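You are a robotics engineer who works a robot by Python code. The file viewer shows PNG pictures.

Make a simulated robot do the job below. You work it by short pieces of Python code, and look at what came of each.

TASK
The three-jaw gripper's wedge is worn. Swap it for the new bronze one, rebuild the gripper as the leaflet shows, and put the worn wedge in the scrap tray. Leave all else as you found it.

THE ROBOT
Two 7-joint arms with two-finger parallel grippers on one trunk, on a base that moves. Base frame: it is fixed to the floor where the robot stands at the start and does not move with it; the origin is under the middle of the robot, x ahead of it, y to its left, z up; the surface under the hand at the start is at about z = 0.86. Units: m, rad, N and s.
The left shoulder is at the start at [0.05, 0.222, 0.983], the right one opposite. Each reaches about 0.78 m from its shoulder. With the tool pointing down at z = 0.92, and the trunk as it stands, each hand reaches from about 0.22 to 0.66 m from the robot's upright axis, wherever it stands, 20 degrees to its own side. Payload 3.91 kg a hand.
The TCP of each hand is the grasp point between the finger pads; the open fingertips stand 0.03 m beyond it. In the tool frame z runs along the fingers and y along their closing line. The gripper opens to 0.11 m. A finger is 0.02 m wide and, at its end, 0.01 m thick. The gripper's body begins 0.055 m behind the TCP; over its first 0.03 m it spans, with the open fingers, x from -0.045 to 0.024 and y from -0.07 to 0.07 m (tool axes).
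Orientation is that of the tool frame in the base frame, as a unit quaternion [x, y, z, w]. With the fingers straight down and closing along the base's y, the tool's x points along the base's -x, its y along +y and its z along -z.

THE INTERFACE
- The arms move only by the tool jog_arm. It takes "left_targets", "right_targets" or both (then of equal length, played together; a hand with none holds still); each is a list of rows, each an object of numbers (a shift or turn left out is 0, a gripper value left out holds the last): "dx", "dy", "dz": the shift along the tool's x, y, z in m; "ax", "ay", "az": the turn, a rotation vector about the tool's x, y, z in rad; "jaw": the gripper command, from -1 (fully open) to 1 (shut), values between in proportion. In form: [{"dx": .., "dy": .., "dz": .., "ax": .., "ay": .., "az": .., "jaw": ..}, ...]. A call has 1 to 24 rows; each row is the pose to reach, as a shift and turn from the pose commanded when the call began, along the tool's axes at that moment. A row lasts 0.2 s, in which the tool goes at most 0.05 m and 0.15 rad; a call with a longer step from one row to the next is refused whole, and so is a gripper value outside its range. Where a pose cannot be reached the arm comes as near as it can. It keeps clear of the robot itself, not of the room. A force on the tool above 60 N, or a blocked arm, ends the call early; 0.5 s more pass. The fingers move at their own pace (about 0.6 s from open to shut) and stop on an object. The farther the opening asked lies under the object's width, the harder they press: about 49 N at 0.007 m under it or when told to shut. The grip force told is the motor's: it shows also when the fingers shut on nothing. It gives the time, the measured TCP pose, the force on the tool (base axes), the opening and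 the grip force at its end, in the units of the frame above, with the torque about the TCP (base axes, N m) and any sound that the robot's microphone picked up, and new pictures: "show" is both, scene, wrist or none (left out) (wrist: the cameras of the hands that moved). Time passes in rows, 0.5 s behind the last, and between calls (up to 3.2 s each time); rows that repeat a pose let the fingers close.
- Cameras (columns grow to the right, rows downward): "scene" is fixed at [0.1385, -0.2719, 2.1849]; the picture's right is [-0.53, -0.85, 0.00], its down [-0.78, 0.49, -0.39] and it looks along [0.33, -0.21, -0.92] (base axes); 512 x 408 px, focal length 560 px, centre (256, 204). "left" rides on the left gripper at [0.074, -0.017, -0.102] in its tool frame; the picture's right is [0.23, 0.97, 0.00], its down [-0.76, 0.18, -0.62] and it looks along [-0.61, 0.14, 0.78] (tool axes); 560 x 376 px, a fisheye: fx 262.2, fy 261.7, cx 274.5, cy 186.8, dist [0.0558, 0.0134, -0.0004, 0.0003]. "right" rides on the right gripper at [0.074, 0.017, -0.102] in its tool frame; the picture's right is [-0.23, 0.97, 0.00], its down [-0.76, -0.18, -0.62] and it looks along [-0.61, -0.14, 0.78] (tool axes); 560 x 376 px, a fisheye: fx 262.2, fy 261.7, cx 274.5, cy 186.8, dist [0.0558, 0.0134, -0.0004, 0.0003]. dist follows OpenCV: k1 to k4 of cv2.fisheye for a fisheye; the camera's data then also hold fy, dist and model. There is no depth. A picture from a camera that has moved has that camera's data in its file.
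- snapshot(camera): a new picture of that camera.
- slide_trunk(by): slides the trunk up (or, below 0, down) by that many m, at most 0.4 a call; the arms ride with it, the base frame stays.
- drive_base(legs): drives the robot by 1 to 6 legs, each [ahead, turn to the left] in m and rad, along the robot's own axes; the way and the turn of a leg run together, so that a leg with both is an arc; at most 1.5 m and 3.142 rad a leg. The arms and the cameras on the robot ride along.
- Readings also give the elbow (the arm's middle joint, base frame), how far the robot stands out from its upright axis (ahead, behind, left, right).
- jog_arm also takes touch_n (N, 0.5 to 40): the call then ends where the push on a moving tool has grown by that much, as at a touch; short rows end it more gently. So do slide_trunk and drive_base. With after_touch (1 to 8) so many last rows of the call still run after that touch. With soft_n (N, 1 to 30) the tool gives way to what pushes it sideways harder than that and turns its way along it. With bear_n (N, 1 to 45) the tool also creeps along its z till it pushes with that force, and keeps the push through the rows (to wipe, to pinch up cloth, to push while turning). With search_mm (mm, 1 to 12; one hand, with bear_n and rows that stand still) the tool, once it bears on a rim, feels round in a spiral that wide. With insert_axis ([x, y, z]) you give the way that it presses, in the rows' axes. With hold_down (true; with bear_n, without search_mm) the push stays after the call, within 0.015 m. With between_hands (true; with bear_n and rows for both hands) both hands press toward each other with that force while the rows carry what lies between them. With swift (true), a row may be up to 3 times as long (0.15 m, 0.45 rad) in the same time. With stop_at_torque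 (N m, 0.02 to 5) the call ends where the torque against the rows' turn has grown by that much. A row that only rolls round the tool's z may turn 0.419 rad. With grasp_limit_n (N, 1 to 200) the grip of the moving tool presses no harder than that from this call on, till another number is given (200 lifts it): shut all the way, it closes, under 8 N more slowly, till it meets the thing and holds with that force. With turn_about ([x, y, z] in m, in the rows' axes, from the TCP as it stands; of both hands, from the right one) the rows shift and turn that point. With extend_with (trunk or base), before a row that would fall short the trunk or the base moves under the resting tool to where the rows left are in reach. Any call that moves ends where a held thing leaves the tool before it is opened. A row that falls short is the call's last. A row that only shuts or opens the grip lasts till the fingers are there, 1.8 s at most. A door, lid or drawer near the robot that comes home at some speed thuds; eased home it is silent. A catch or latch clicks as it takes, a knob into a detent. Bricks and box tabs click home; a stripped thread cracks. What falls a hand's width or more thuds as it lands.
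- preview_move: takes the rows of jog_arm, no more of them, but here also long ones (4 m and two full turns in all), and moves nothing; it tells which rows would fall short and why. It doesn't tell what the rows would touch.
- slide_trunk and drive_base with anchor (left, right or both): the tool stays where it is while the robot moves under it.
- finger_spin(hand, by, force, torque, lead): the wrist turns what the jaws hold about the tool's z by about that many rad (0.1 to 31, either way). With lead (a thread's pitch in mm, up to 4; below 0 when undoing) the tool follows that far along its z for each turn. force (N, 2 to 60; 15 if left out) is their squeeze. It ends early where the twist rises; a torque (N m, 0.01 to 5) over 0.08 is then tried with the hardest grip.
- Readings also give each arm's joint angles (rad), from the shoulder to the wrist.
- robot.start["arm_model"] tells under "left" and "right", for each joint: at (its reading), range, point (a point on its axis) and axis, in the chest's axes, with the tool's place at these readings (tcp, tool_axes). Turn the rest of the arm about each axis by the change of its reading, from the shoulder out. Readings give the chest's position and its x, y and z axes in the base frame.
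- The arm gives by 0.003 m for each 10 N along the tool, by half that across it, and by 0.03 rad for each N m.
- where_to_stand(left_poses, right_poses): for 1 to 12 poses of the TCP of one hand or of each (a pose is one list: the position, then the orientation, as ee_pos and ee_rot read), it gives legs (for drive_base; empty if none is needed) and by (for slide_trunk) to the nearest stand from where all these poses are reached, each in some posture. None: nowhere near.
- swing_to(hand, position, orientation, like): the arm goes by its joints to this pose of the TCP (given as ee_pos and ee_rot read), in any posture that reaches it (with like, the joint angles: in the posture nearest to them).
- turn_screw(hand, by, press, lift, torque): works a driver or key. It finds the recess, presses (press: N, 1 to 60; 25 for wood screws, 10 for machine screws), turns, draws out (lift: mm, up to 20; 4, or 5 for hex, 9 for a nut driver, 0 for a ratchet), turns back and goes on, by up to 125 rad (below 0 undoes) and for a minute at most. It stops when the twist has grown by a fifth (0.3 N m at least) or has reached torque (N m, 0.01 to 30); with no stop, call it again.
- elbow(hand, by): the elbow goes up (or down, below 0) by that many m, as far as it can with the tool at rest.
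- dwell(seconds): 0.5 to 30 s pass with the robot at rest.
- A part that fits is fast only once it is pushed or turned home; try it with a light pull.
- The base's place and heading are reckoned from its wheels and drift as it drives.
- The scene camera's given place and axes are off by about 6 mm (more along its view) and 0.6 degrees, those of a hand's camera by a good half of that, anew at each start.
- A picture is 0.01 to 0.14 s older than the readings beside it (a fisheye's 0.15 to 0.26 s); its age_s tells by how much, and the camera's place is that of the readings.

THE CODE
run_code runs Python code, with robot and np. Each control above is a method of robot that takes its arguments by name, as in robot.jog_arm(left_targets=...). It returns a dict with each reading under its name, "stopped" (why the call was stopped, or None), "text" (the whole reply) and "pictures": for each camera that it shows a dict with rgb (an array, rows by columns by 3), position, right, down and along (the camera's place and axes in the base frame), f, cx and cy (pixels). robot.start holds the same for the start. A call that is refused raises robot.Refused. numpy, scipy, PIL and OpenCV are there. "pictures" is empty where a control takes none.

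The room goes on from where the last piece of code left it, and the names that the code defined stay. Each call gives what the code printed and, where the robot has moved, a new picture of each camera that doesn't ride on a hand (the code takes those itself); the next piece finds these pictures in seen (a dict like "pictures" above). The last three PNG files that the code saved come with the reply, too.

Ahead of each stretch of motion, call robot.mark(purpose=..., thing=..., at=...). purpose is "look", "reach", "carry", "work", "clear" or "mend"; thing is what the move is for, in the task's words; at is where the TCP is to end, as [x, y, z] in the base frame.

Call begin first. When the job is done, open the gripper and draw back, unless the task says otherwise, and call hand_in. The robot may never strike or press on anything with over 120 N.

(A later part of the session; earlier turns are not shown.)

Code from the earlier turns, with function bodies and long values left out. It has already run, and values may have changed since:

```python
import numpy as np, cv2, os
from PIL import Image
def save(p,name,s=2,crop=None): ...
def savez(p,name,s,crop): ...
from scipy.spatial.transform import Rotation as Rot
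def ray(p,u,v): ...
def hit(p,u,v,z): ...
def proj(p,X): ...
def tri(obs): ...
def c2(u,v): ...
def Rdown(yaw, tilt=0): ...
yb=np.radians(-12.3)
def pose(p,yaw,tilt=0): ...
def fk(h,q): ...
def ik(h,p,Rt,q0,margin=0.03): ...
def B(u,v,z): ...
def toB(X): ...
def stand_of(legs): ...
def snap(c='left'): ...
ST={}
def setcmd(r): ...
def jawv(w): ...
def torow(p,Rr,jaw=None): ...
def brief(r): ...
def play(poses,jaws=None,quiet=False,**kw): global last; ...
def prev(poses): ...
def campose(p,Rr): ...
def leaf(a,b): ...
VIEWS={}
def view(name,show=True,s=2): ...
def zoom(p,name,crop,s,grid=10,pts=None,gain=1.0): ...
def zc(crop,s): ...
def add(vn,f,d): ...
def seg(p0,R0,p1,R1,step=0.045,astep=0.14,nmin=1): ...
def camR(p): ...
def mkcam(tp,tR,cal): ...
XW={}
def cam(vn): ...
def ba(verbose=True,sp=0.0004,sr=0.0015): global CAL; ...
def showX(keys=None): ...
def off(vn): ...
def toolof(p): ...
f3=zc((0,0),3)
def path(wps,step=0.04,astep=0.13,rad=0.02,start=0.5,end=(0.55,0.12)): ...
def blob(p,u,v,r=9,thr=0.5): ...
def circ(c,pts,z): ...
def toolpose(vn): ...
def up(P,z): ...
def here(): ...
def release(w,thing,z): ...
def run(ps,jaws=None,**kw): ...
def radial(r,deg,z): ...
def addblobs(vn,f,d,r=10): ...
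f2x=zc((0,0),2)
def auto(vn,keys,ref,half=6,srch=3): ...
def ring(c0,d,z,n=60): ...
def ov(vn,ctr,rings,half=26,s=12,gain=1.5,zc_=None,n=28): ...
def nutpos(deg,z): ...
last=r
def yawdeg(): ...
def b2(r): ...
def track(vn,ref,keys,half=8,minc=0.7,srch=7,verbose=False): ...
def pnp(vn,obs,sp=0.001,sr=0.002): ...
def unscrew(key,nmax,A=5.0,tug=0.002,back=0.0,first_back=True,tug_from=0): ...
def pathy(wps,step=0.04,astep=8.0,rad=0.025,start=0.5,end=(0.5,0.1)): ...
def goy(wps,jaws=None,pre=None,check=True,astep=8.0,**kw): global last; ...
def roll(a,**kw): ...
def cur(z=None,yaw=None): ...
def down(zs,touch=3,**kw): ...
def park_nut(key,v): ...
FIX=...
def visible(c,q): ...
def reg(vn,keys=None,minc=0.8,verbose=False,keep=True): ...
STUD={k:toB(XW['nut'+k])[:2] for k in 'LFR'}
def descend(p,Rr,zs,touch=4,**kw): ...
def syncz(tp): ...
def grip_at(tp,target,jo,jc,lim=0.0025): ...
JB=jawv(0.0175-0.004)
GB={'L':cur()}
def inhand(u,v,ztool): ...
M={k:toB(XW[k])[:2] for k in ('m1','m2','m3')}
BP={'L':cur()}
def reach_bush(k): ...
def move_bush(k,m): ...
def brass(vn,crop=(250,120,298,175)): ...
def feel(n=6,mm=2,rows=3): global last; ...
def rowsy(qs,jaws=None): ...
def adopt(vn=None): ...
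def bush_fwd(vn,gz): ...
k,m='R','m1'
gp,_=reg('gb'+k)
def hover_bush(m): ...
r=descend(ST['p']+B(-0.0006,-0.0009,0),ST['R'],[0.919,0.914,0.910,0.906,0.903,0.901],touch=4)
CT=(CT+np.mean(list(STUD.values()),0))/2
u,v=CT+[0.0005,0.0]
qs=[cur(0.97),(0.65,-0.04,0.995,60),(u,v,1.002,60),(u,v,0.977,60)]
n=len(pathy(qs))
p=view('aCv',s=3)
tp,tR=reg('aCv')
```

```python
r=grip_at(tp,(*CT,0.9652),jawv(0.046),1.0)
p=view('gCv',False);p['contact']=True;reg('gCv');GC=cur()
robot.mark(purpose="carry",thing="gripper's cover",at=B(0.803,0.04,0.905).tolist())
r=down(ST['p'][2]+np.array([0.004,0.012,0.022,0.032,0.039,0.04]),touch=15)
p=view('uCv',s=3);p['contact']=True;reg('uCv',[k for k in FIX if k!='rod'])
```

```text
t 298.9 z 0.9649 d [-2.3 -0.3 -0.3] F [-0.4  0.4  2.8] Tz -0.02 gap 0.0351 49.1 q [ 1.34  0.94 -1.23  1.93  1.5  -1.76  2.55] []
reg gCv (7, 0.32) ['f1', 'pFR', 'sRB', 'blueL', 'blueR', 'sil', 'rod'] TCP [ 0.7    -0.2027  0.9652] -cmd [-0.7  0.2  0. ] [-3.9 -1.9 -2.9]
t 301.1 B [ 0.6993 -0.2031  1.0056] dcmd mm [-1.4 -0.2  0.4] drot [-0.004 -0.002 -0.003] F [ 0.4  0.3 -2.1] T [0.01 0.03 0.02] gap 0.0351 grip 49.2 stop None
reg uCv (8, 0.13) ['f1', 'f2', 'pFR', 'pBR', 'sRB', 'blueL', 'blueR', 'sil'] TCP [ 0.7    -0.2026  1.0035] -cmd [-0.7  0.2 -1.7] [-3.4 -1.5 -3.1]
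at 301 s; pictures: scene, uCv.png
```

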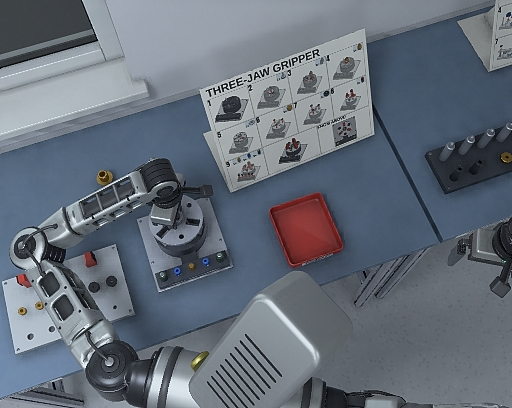

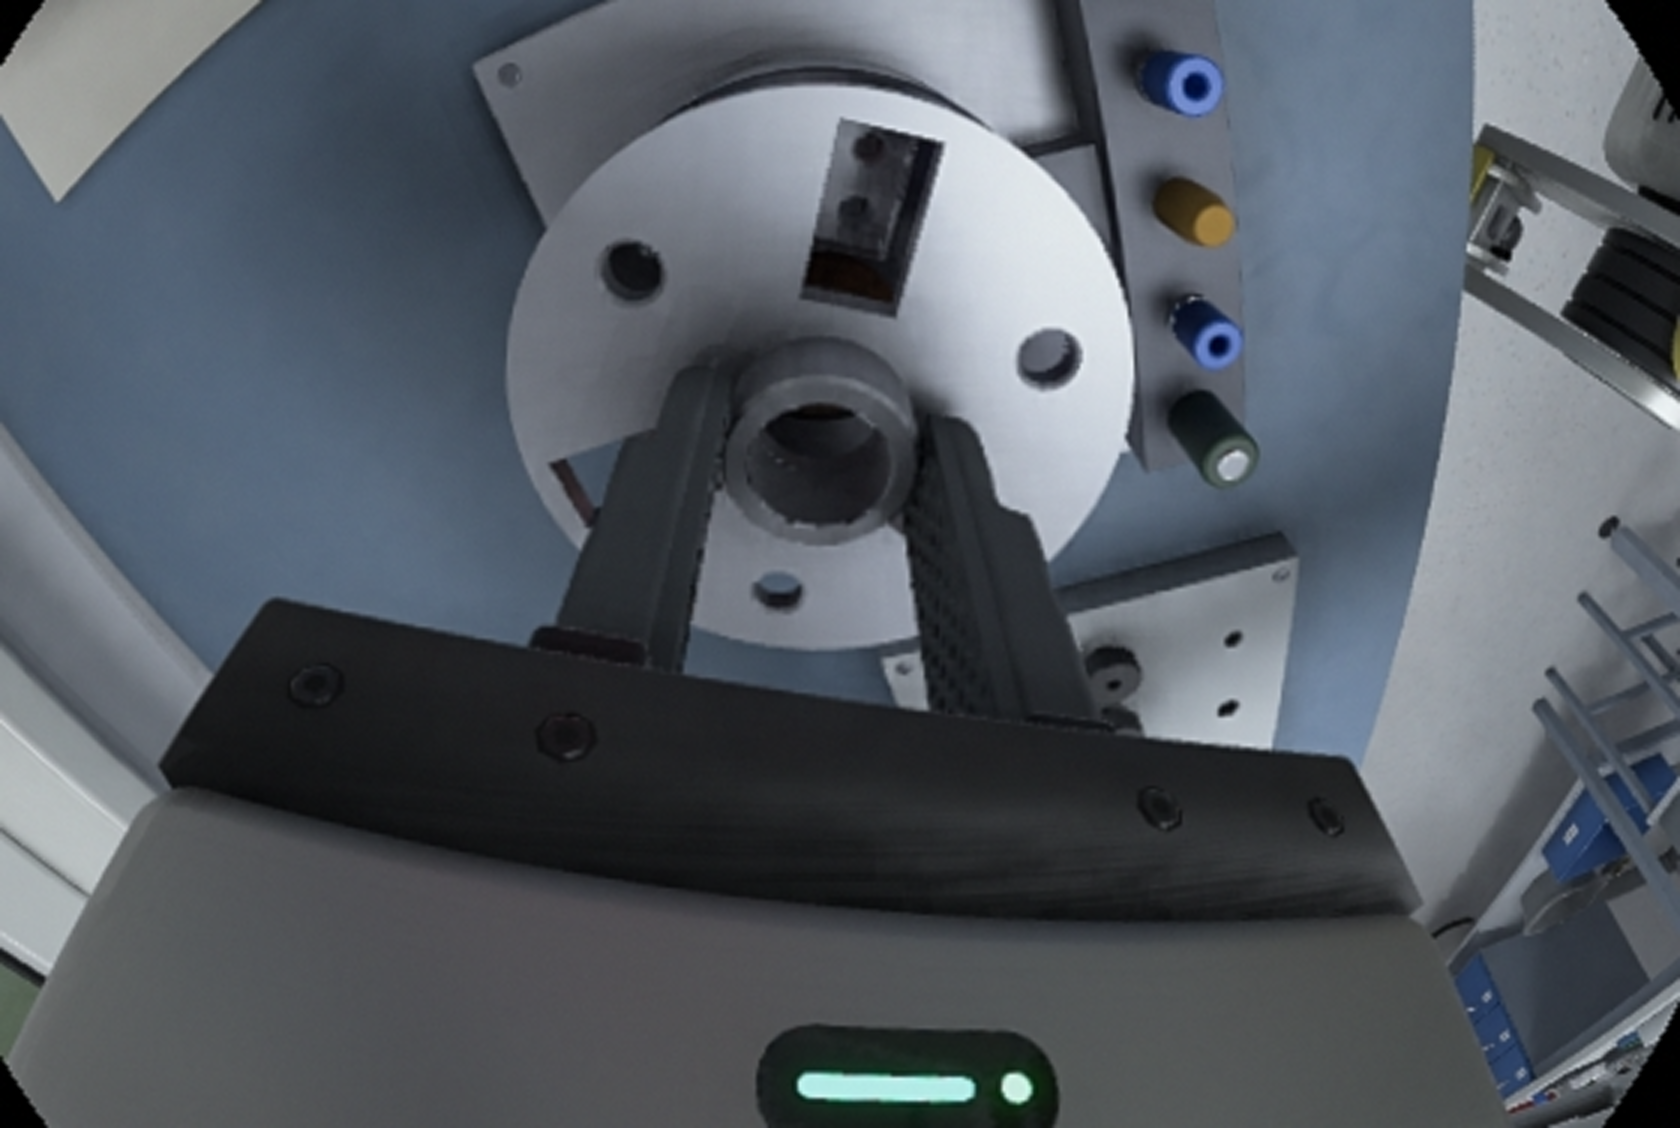

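```python
goy([(0.71,-0.18,1.012,60),(0.803,0.04,0.995,60),(0.803,0.04,0.922,60)],step=0.035,rad=0.02)
r=down([0.916,0.910,0.905,0.901,0.898,0.895],touch=4)
p=view('dCv',s=2);p['contact']=True;reg('dCv',[k for k in FIX if k!='rod']);CP=cur()
savez(robot.snapshot(camera='scene')['pictures']['scene'],'b.png',14,(145,195,215,265))
```

```text
t 304.0 B [0.8018 0.0392 0.9209] dcmd mm [-1.2 -0.8 -1.1] drot [-0.003  0.001 -0.003] F [-0.2 -0.1 -1. ] T [0.02 0.   0.  ] gap 0.0351 grip 49.1 stop None
    ["left joints allow a turn about the tool's z of: [4.712, -1.222]"]
   q [1.121, 1.494, -1.183, 1.658, 1.534, -1.511, 1.745] rows 12
t 305.6 B [0.8033 0.0391 0.9034] dcmd mm [ 0.3 -0.9 -0.3] drot [-0.004 -0.002 -0.003] F [ 0.4  1.2 -1.8] T [-0.02 -0.   -0.02] gap 0.0351 grip 49.1 stop stopped in row 5 (
reg dCv (3, 0.07) ['f4', 'f5', 'pFL'] TCP [0.803  0.0397 0.9036] -cmd [ 0.  -0.3 -0.1] [-4.1  0.  -1.5]
at 306 s; pictures: scene, dCv.png, b.png
```

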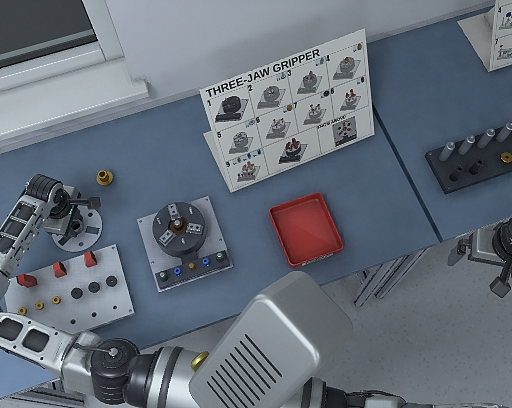

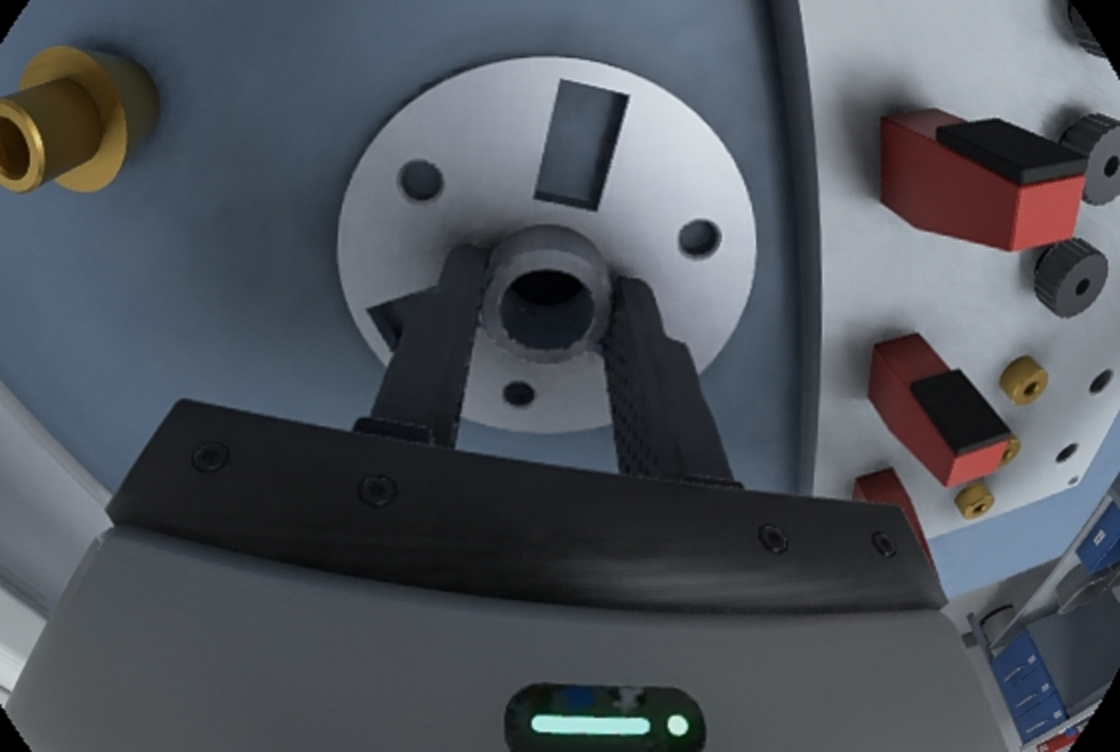

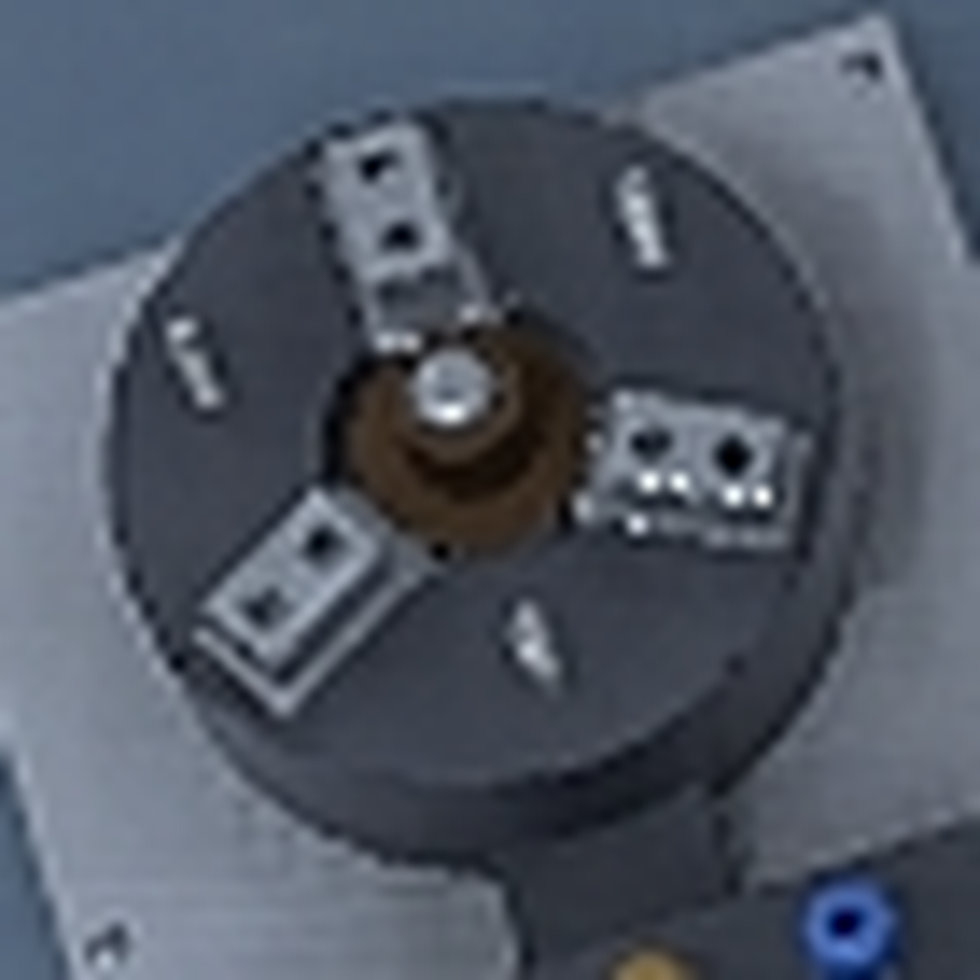

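```python
add('dCv',f2x,dict(wtop=(11,146)))
c=cam('v0');print([toB(hit(c,*f2x(*q),0.885)) for q in [(389,135),(540,78),(592,243),(462,284)]])
c=cam('v1');print([toB(hit(c,*f3(*q),0.885)) for q in [(86,163),(494,283),(288,417)]])
print(toB(XW['wtop']))
rg=[(0.0215,0.9046),(0.014,0.9046),(0.039,0.883),(0.028,0.859)]
Image.fromarray(np.vstack([np.hstack([ov('dCv',XW['wtop'],rg,half=48,s=7,gain=1.3),ov('p1',XW['wtop'],rg,half=28,s=12,gain=1.3)]),np.hstack([ov('gC',XW['wtop'],rg,half=28,s=12,gain=1.3),ov('anR',XW['wtop'],rg,half=28,s=12,gain=1.3)])])).save('a.png')
release(0.046,"gripper's cover",0.95)
robot.mark(purpose="reach",thing="worn wedge",at=B(*CT,0.958).tolist())
u,v=CT+[0.0005,-0.0002]
qs=[cur(0.965),(0.745,-0.10,0.998,60),(u,v,1.002,60),(u,v,0.972,60)];n=len(pathy(qs))
goy(qs,jaws=[None]*3+[jawv(0.031)]*(n-3))
goy([cur(0.9585)],step=0.012,start=None)
p=view('aW',s=3);p['contact']=True;tp,tR=reg('aW',[k for k in FIX if k!='rod'])
```

```text
[array([ 0.5276, -0.5623,  0.885 ]), array([ 0.5271, -0.4262,  0.885 ]), array([ 0.6837, -0.4278,  0.885 ]), array([ 0.6855, -0.5597,  0.885 ])]
[array([ 0.5265, -0.5642,  0.885 ]), array([ 0.6753, -0.4154,  0.885 ]), array([ 0.6835, -0.5629,  0.885 ])]
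[ 0.9039 -0.0589  0.9047]
t 308.6 B [ 0.6987 -0.2027  0.9732] dcmd mm [-2.   0.2  1.2] drot [ 0.002  0.005 -0.001] F [0.9 0.6 0.2] T [0.   0.   0.03] gap 0.0308 grip 0.1 stop None
    ["left joints allow a turn about the tool's z of: [5.411, -0.349]"]
   q [1.319, 0.932, -1.185, 1.93, 1.499, -1.794, 2.55] rows 11
t 309.3 B [ 0.6999 -0.2029  0.9661] dcmd mm [-0.8  0.   7.6] drot [ 0.001  0.003 -0.001] F [-0.1  1.3 13. ] T [ 0.32  0.33 -0.03] gap 0.0312 grip 0.5 stop None
    ["left joints allow a turn about the tool's z of: [5.411, -0.349]"]
   q [1.302, 0.934, -1.19, 1.929, 1.482, -1.777, 2.545] rows 3
reg aW (6, 0.21) ['f1', 'pFR', 'sRB', 'blueL', 'blueR', 'sil'] TCP [ 0.7001 -0.2028  0.9649] -cmd [-0.6  0.1  6.4] [-2.5  5.5 -2. ]
at 309 s; pictures: scene, a.png, aW.png
```

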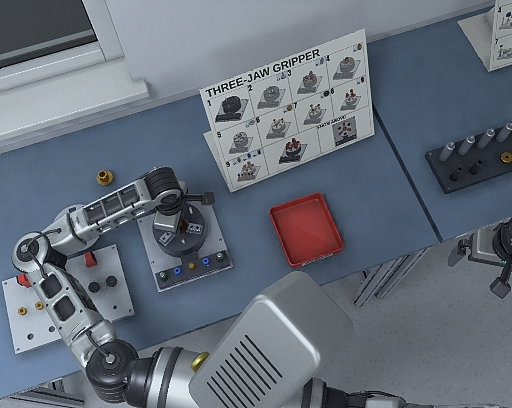

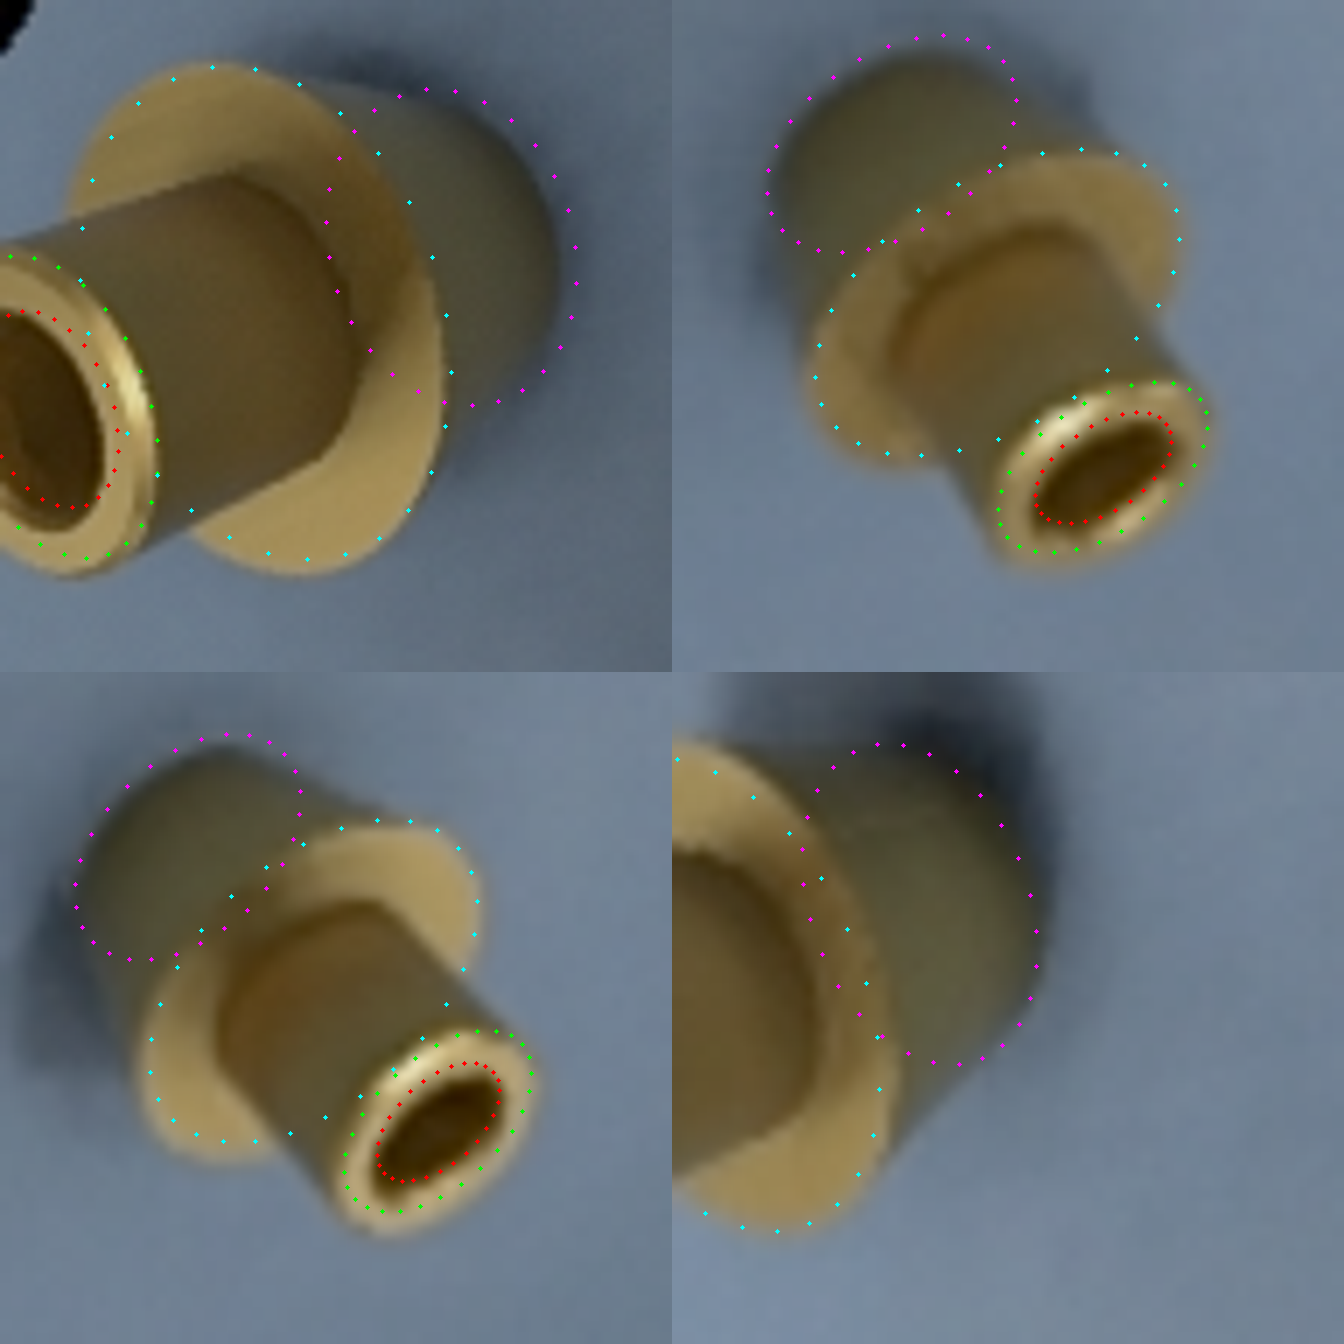

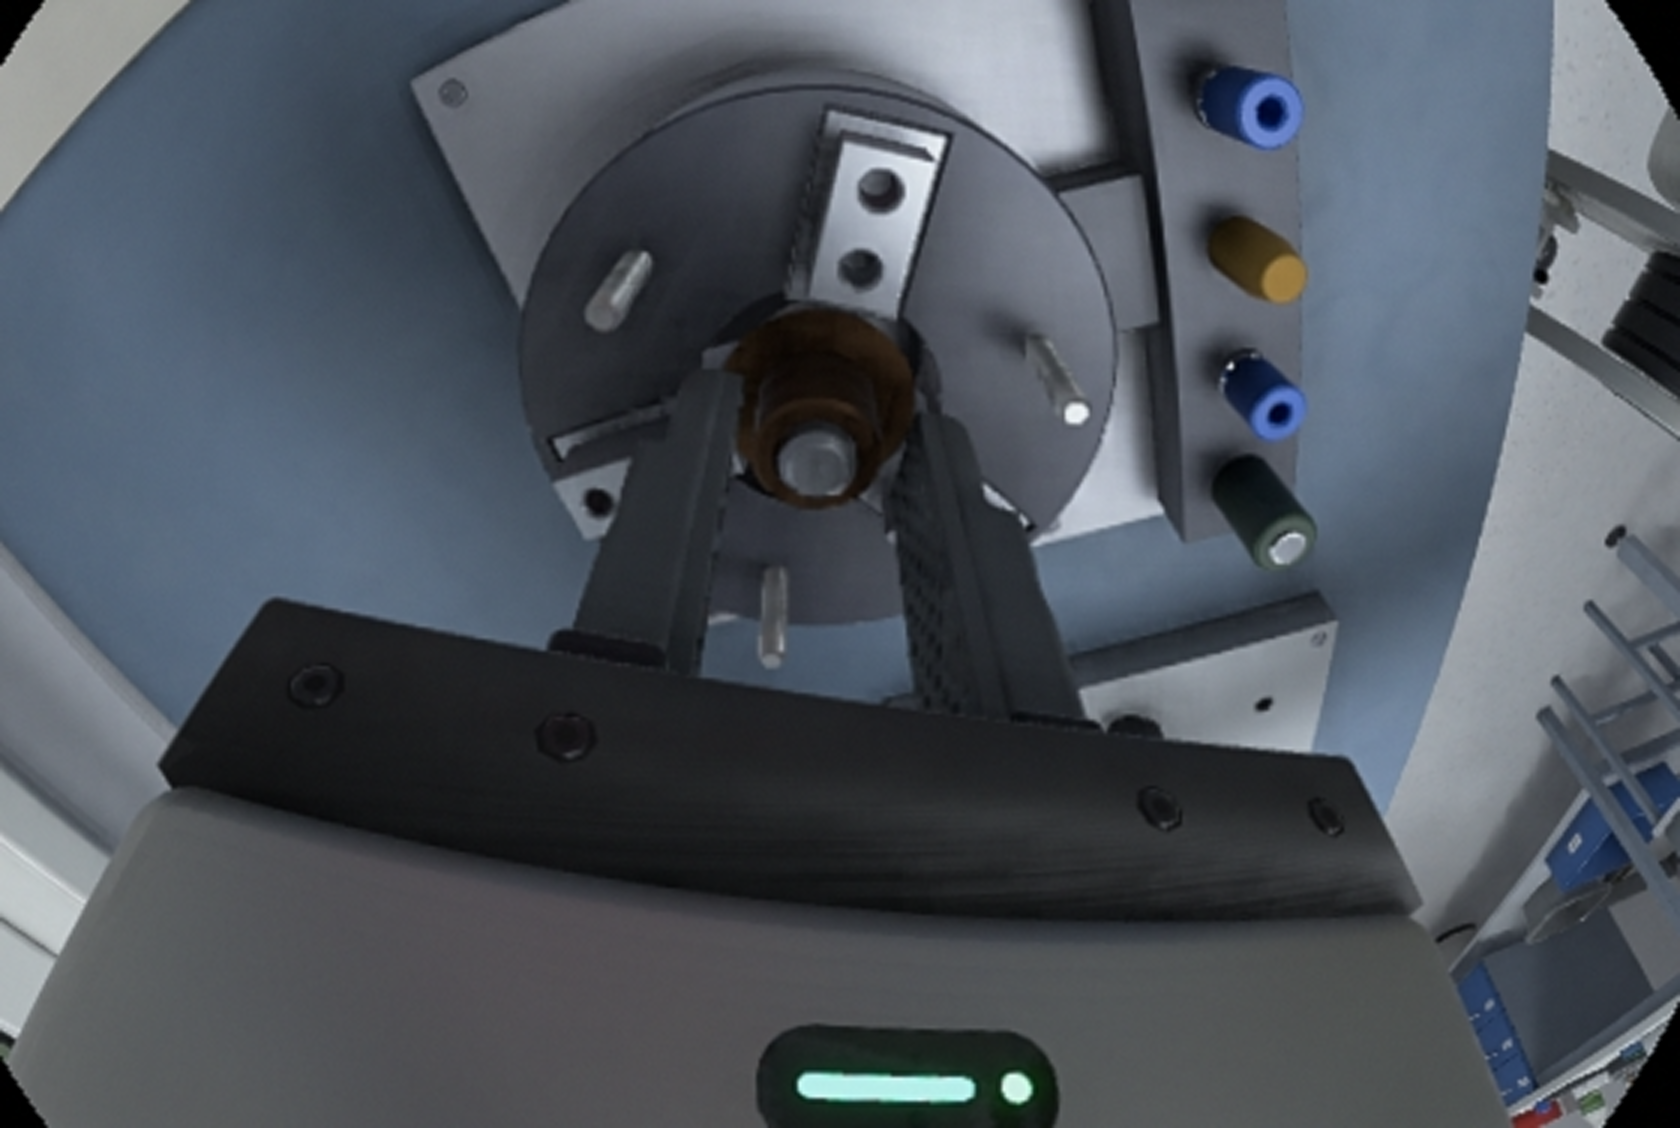

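```python
robot.mark(purpose="mend",thing="worn wedge",at=B(*CT,0.9655).tolist())
t=(np.array([ST['p'][0],ST['p'][1],0.9652]),ST['R'])
r=play([t],jawv(0.031),quiet=True);b2(r)
robot.mark(purpose="reach",thing="worn wedge",at=B(*CT,0.9655).tolist())
r=play([t],1.0,quiet=True);b2(r)
p=view('gW',s=3);p['contact']=True;tp,tR=reg('gW',[k for k in FIX if k!='rod']);GW=cur()
```

```text
t 310.0 z 0.9662 d [-1.5  0.6  1. ] F [ 0.1 -0.7 -0.2] Tz 0.01 gap 0.0311 0.1 q [ 1.3   0.93 -1.19  1.93  1.48 -1.78  2.55] []
t 310.5 z 0.9664 d [-1.3  0.5  1.2] F [ 0.4 -0.6  0.2] Tz -0.03 gap 0.0232 48.7 q [ 1.3   0.93 -1.19  1.93  1.48 -1.78  2.55] []
reg gW (6, 0.17) ['f1', 'pFR', 'sRB', 'blueL', 'blueR', 'sil'] TCP [ 0.7003 -0.2029  0.9657] -cmd [-0.4 -0.   0.5] [-0.2  8.3 -1.6]
at 311 s; pictures: scene, gW.png
```

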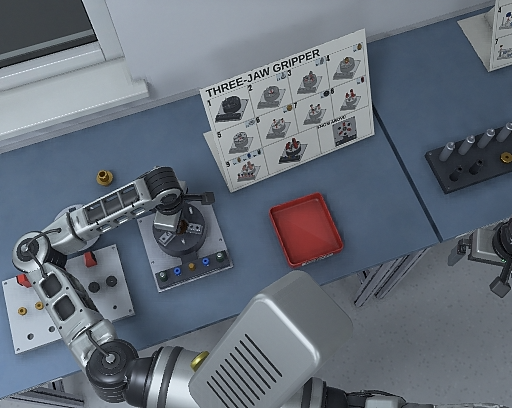

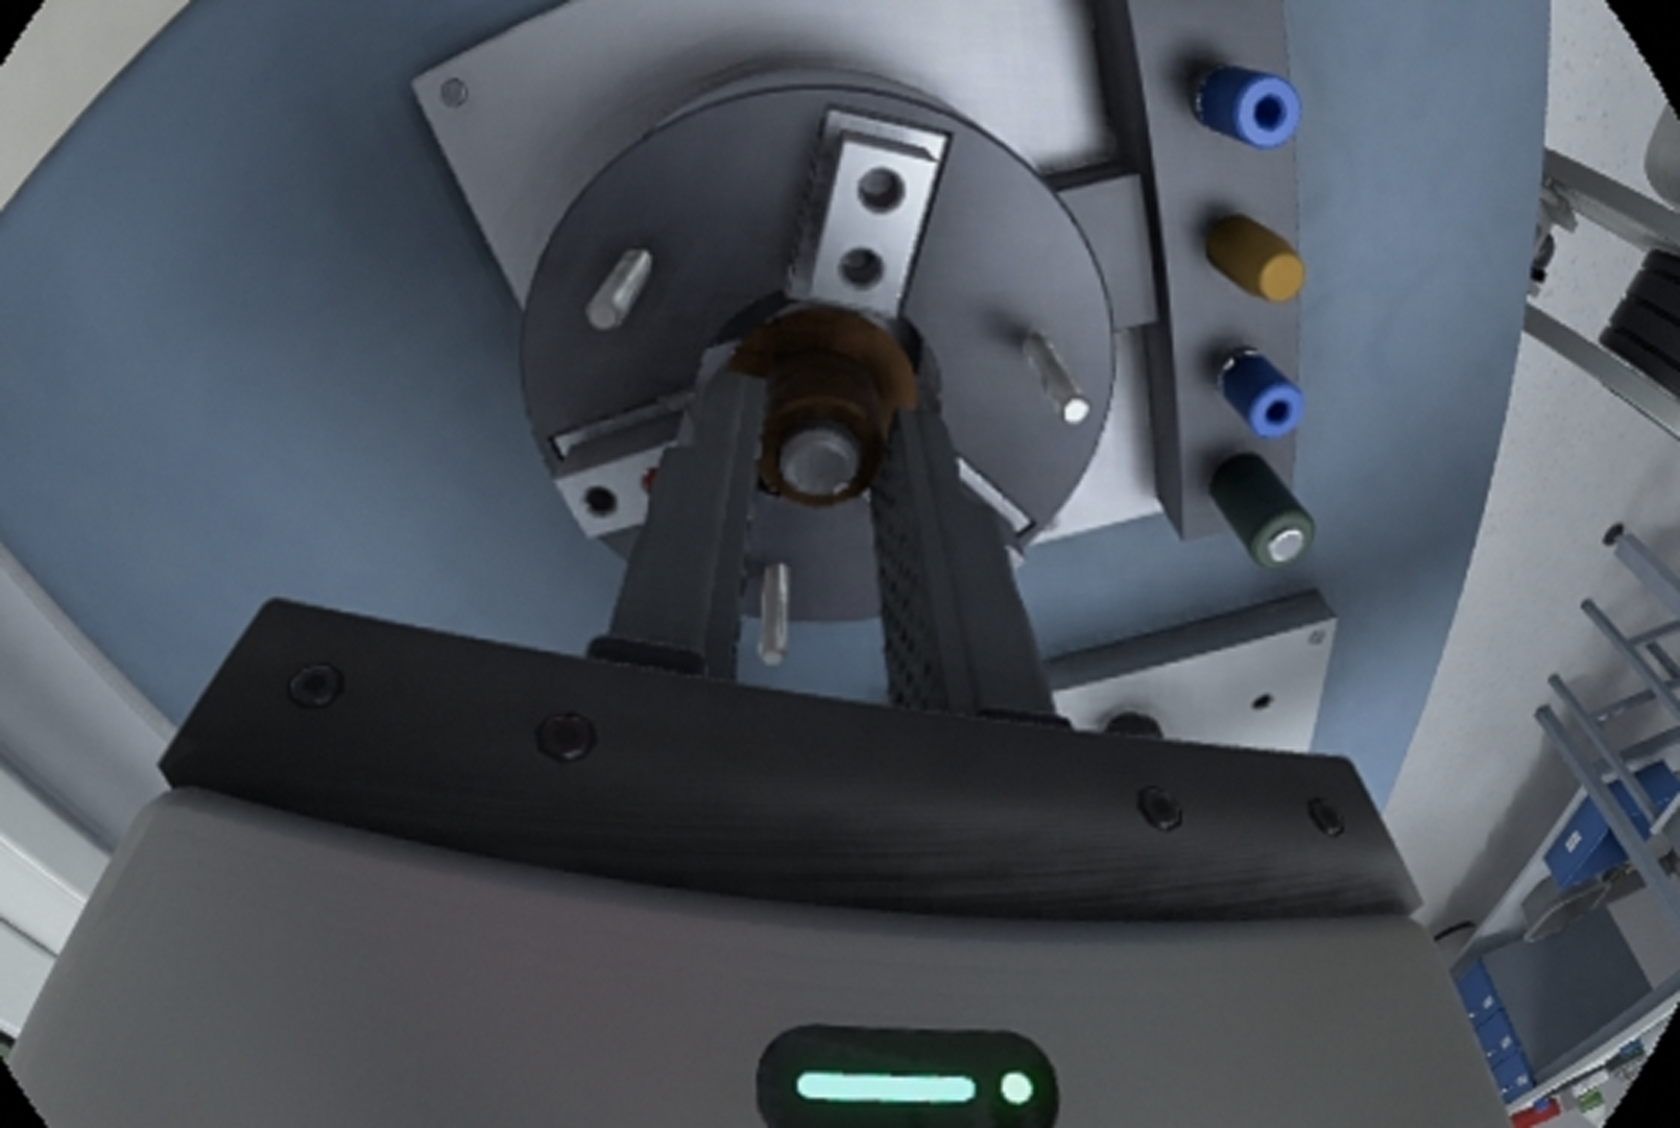

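```python
robot.mark(purpose="carry",thing="worn wedge",at=B(0.605,-0.485,0.932).tolist())
r=down(ST['p'][2]+np.array([0.004,0.012,0.025,0.04,0.052,0.057,0.058]),touch=12)
p=view('uW',s=3);p['contact']=True;tp,tR=reg('uW',[k for k in FIX if k!='rod'])
```

```text
t 314.0 B [ 0.7002 -0.2018  1.0244] dcmd mm [-0.5  1.1  1.2] drot [ 0.001  0.007 -0.001] F [ 0.1  0.2 -2.8] T [0.03 0.02 0.04] gap 0.0232 grip 49.1 stop None
reg uW (8, 0.13) ['f1', 'f2', 'pFR', 'sRB', 'sLF', 'blueL', 'blueR', 'sil'] TCP [ 0.7    -0.2028  1.0223] -cmd [-0.7  0.1 -0.9] [ 1.6  7.2 -3.2]
at 314 s; pictures: scene, uW.png
```

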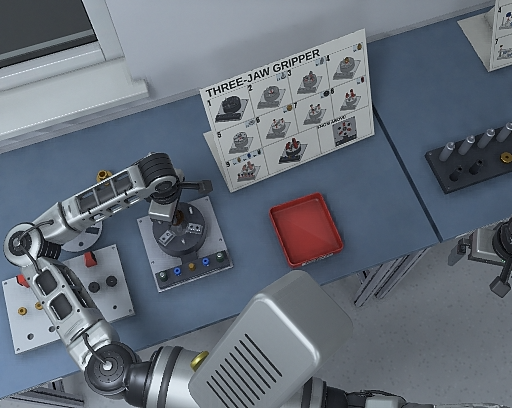

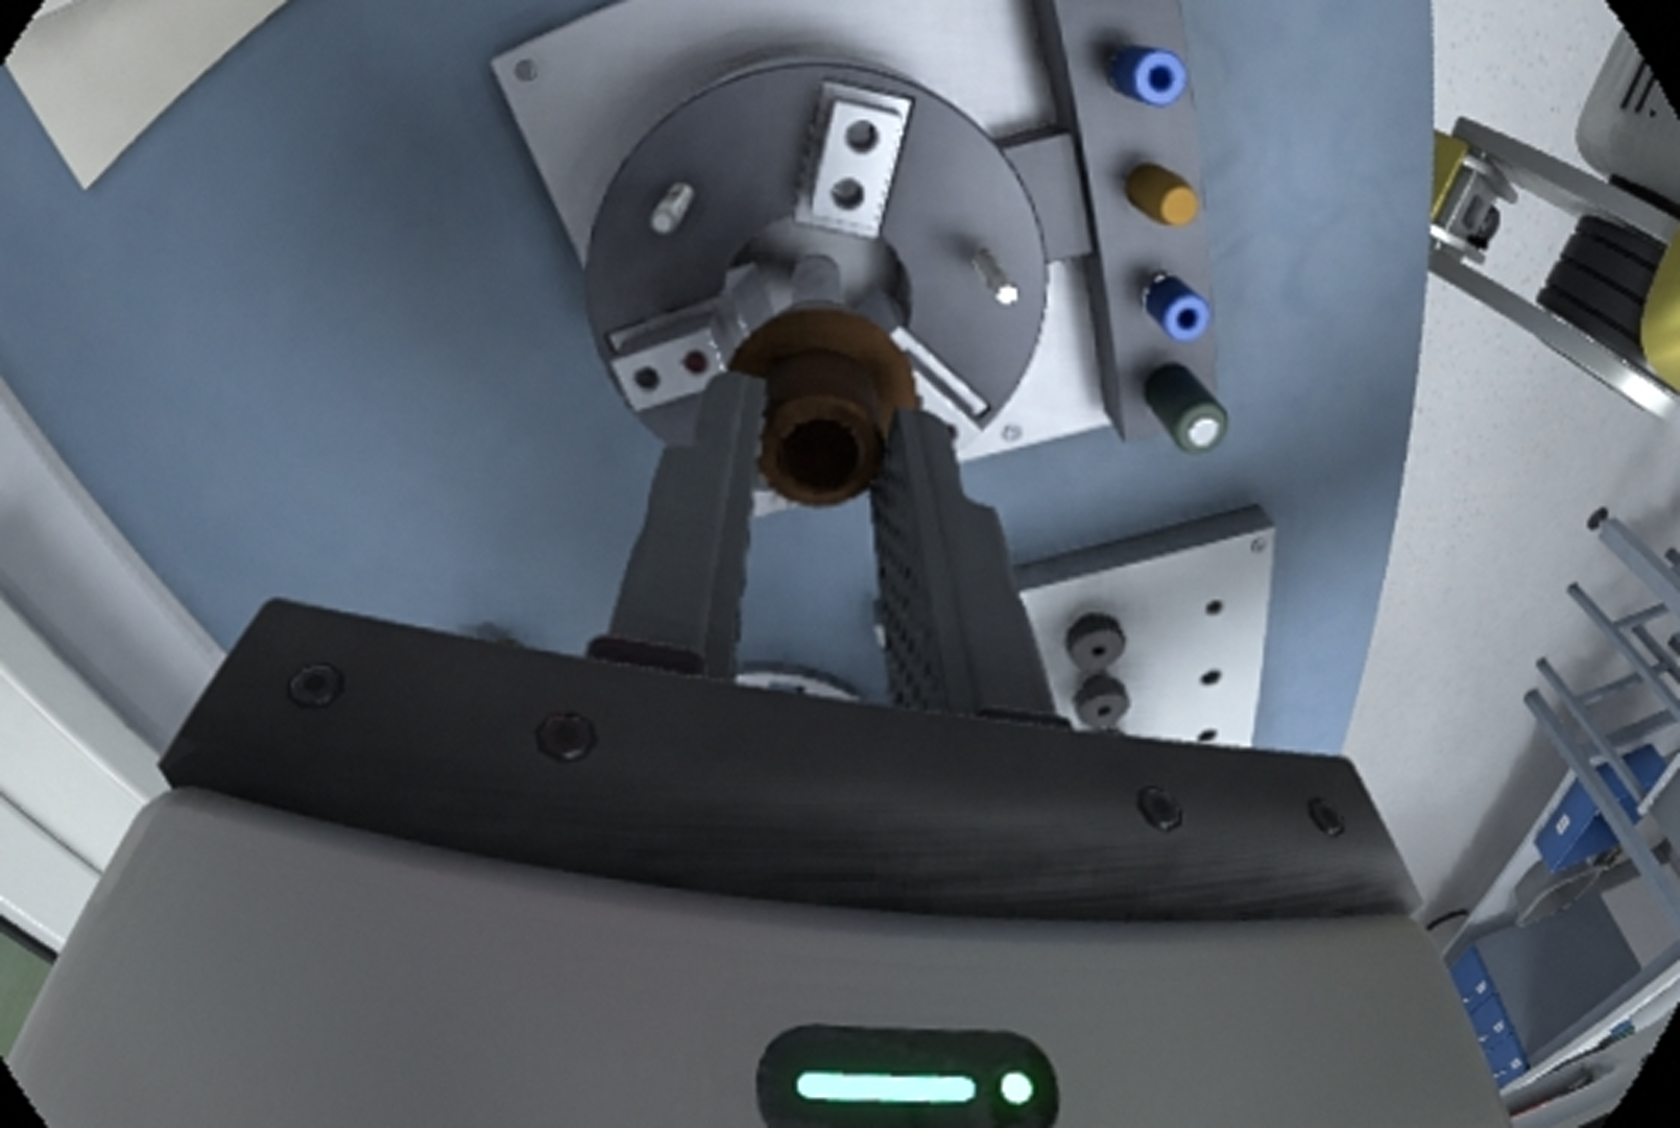

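```python
goy([(0.694,-0.222,1.036,58),(0.63,-0.40,1.02,35),(0.605,-0.485,0.99,25),(0.605,-0.485,0.948,25)],rad=0.02)
print(toB(np.array(last['left_elbow'])))
p=view('hT',s=2)
r=down([0.942,0.936,0.931,0.927,0.923],touch=4)
p=view('dT',s=2)
```

```text
t 316.5 B [ 0.6043 -0.4854  0.9494] dcmd mm [-0.7 -0.4  1.4] drot [0.002 0.004 0.001] F [ 0.2 -0.2 -2.3] T [-0.01 -0.    0.05] gap 0.0232 grip 49.1 stop None
    ["left joints allow a turn about the tool's z of: [5.061, -0.873]"]
   q [1.515, -0.017, -1.499, 1.15, 1.494, -1.614, 2.143] rows 11
[ 0.6245 -0.1972  1.1287]
t 318.0 B [ 0.6039 -0.4851  0.9347] dcmd mm [-1.1 -0.1 -0.3] drot [0.002 0.004 0.001] F [-0.8  0.  -2.5] T [-0.02  0.02 -0.01] gap 0.0232 grip 49.0 stop stopped in row 5 (
at 318 s; pictures: scene, hT.png, dT.png
```

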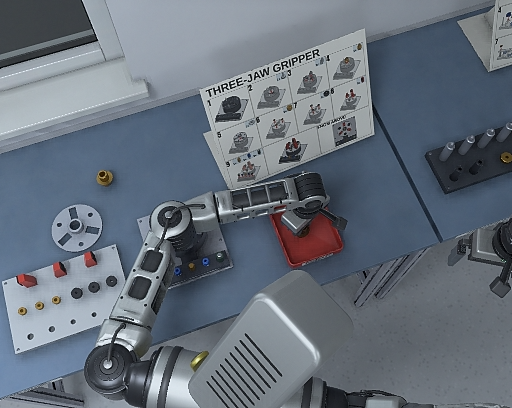

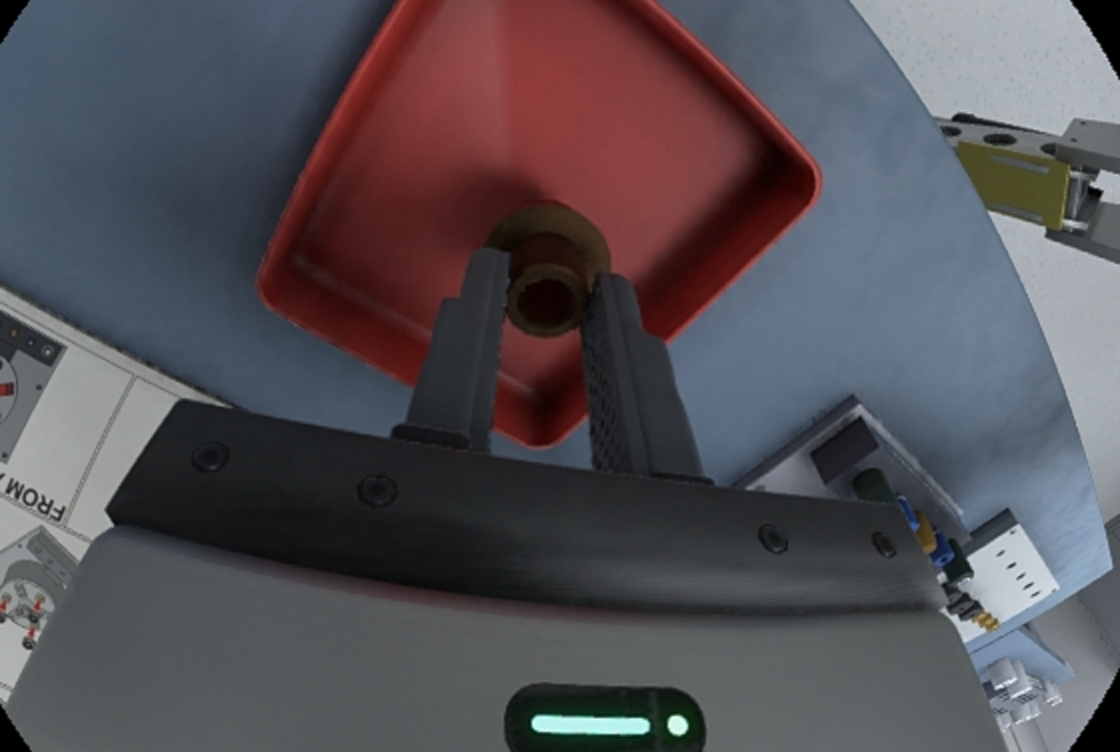

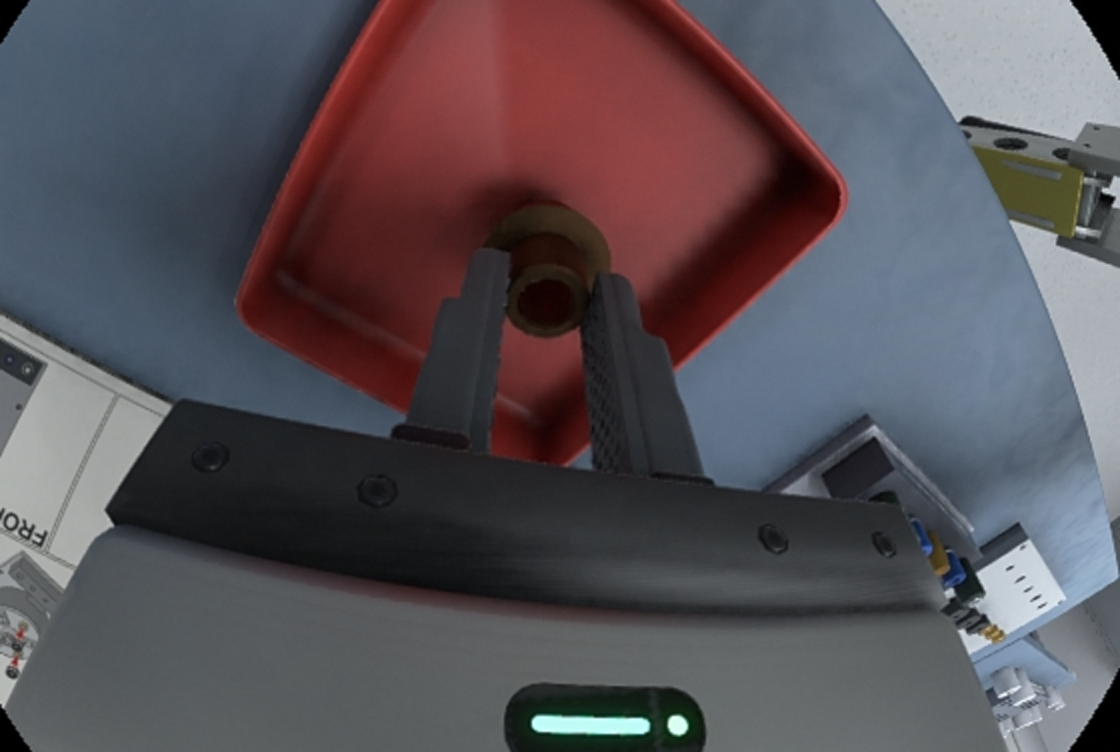

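```python
ba(False,sp=0.0006)
for vn in ('uW','gW','aW','aCv','gCv'): reg(vn,[k for k in FIX if k!='rod'])
JH={k:XW[k].copy() for k in ('jAi','jAo','jBi','jBo','jCi','jCo')};showX(list(JH))
zoom(VIEWS['uW'],'a.png',(185,15,360,165),8,pts=[proj(cam('uW'),x) for x in JH.values()],gain=1.2)
zoom(VIEWS['gW'],'b.png',(165,20,385,230),6,pts=[proj(cam('gW'),x) for x in JH.values()],gain=1.3)
```

```text
cal [-1.96  0.6   3.24 -3.55  3.35  6.76  0.34 -0.05] sd [0.23 0.21 1.02 1.01 1.   1.14 0.19 0.96]
reg uW (8, 0.13) ['f1', 'f2', 'pFR', 'sRB', 'sLF', 'blueL', 'blueR', 'sil'] TCP [ 0.7    -0.2028  1.0223] -cmd [-0.7  0.1 -0.9] [ 1.9  7.  -3.6]
reg gW (6, 0.18) ['f1', 'pFR', 'sRB', 'blueL', 'blueR', 'sil'] TCP [ 0.7003 -0.2029  0.9657] -cmd [-0.4 -0.   0.5] [-0.2  8.4 -1.6]
reg aW (6, 0.18) ['f1', 'pFR', 'sRB', 'blueL', 'blueR', 'sil'] TCP [ 0.7001 -0.2029  0.9649] -cmd [-0.6  0.   6.4] [-2.2  5.3 -2.4]
reg aCv (6, 0.22) ['f1', 'pFR', 'sRB', 'blueL', 'blueR', 'sil'] TCP [ 0.7006 -0.2028  0.966 ] -cmd [-0.  -0.1  0.5] [-2.   4.4 -2.8]
reg gCv (6, 0.24) ['f1', 'pFR', 'sRB', 'blueL', 'blueR', 'sil'] TCP [ 0.7005 -0.2028  0.9651] -cmd [-0.2  0.  -0.1] [-3.9  2.4 -2.9]
jAi [ 0.7341 -0.2029  0.9343] 4
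jAo [ 0.748  -0.2025  0.9336] 3
jBi [ 0.6838 -0.2319  0.934 ] 3
jBo [ 0.6767 -0.2438  0.9337] 2
jCi [ 0.6829 -0.1736  0.933 ] 6
jCo [ 0.6757 -0.1613  0.9326] 7
at 318 s; pictures: a.png, b.png
```

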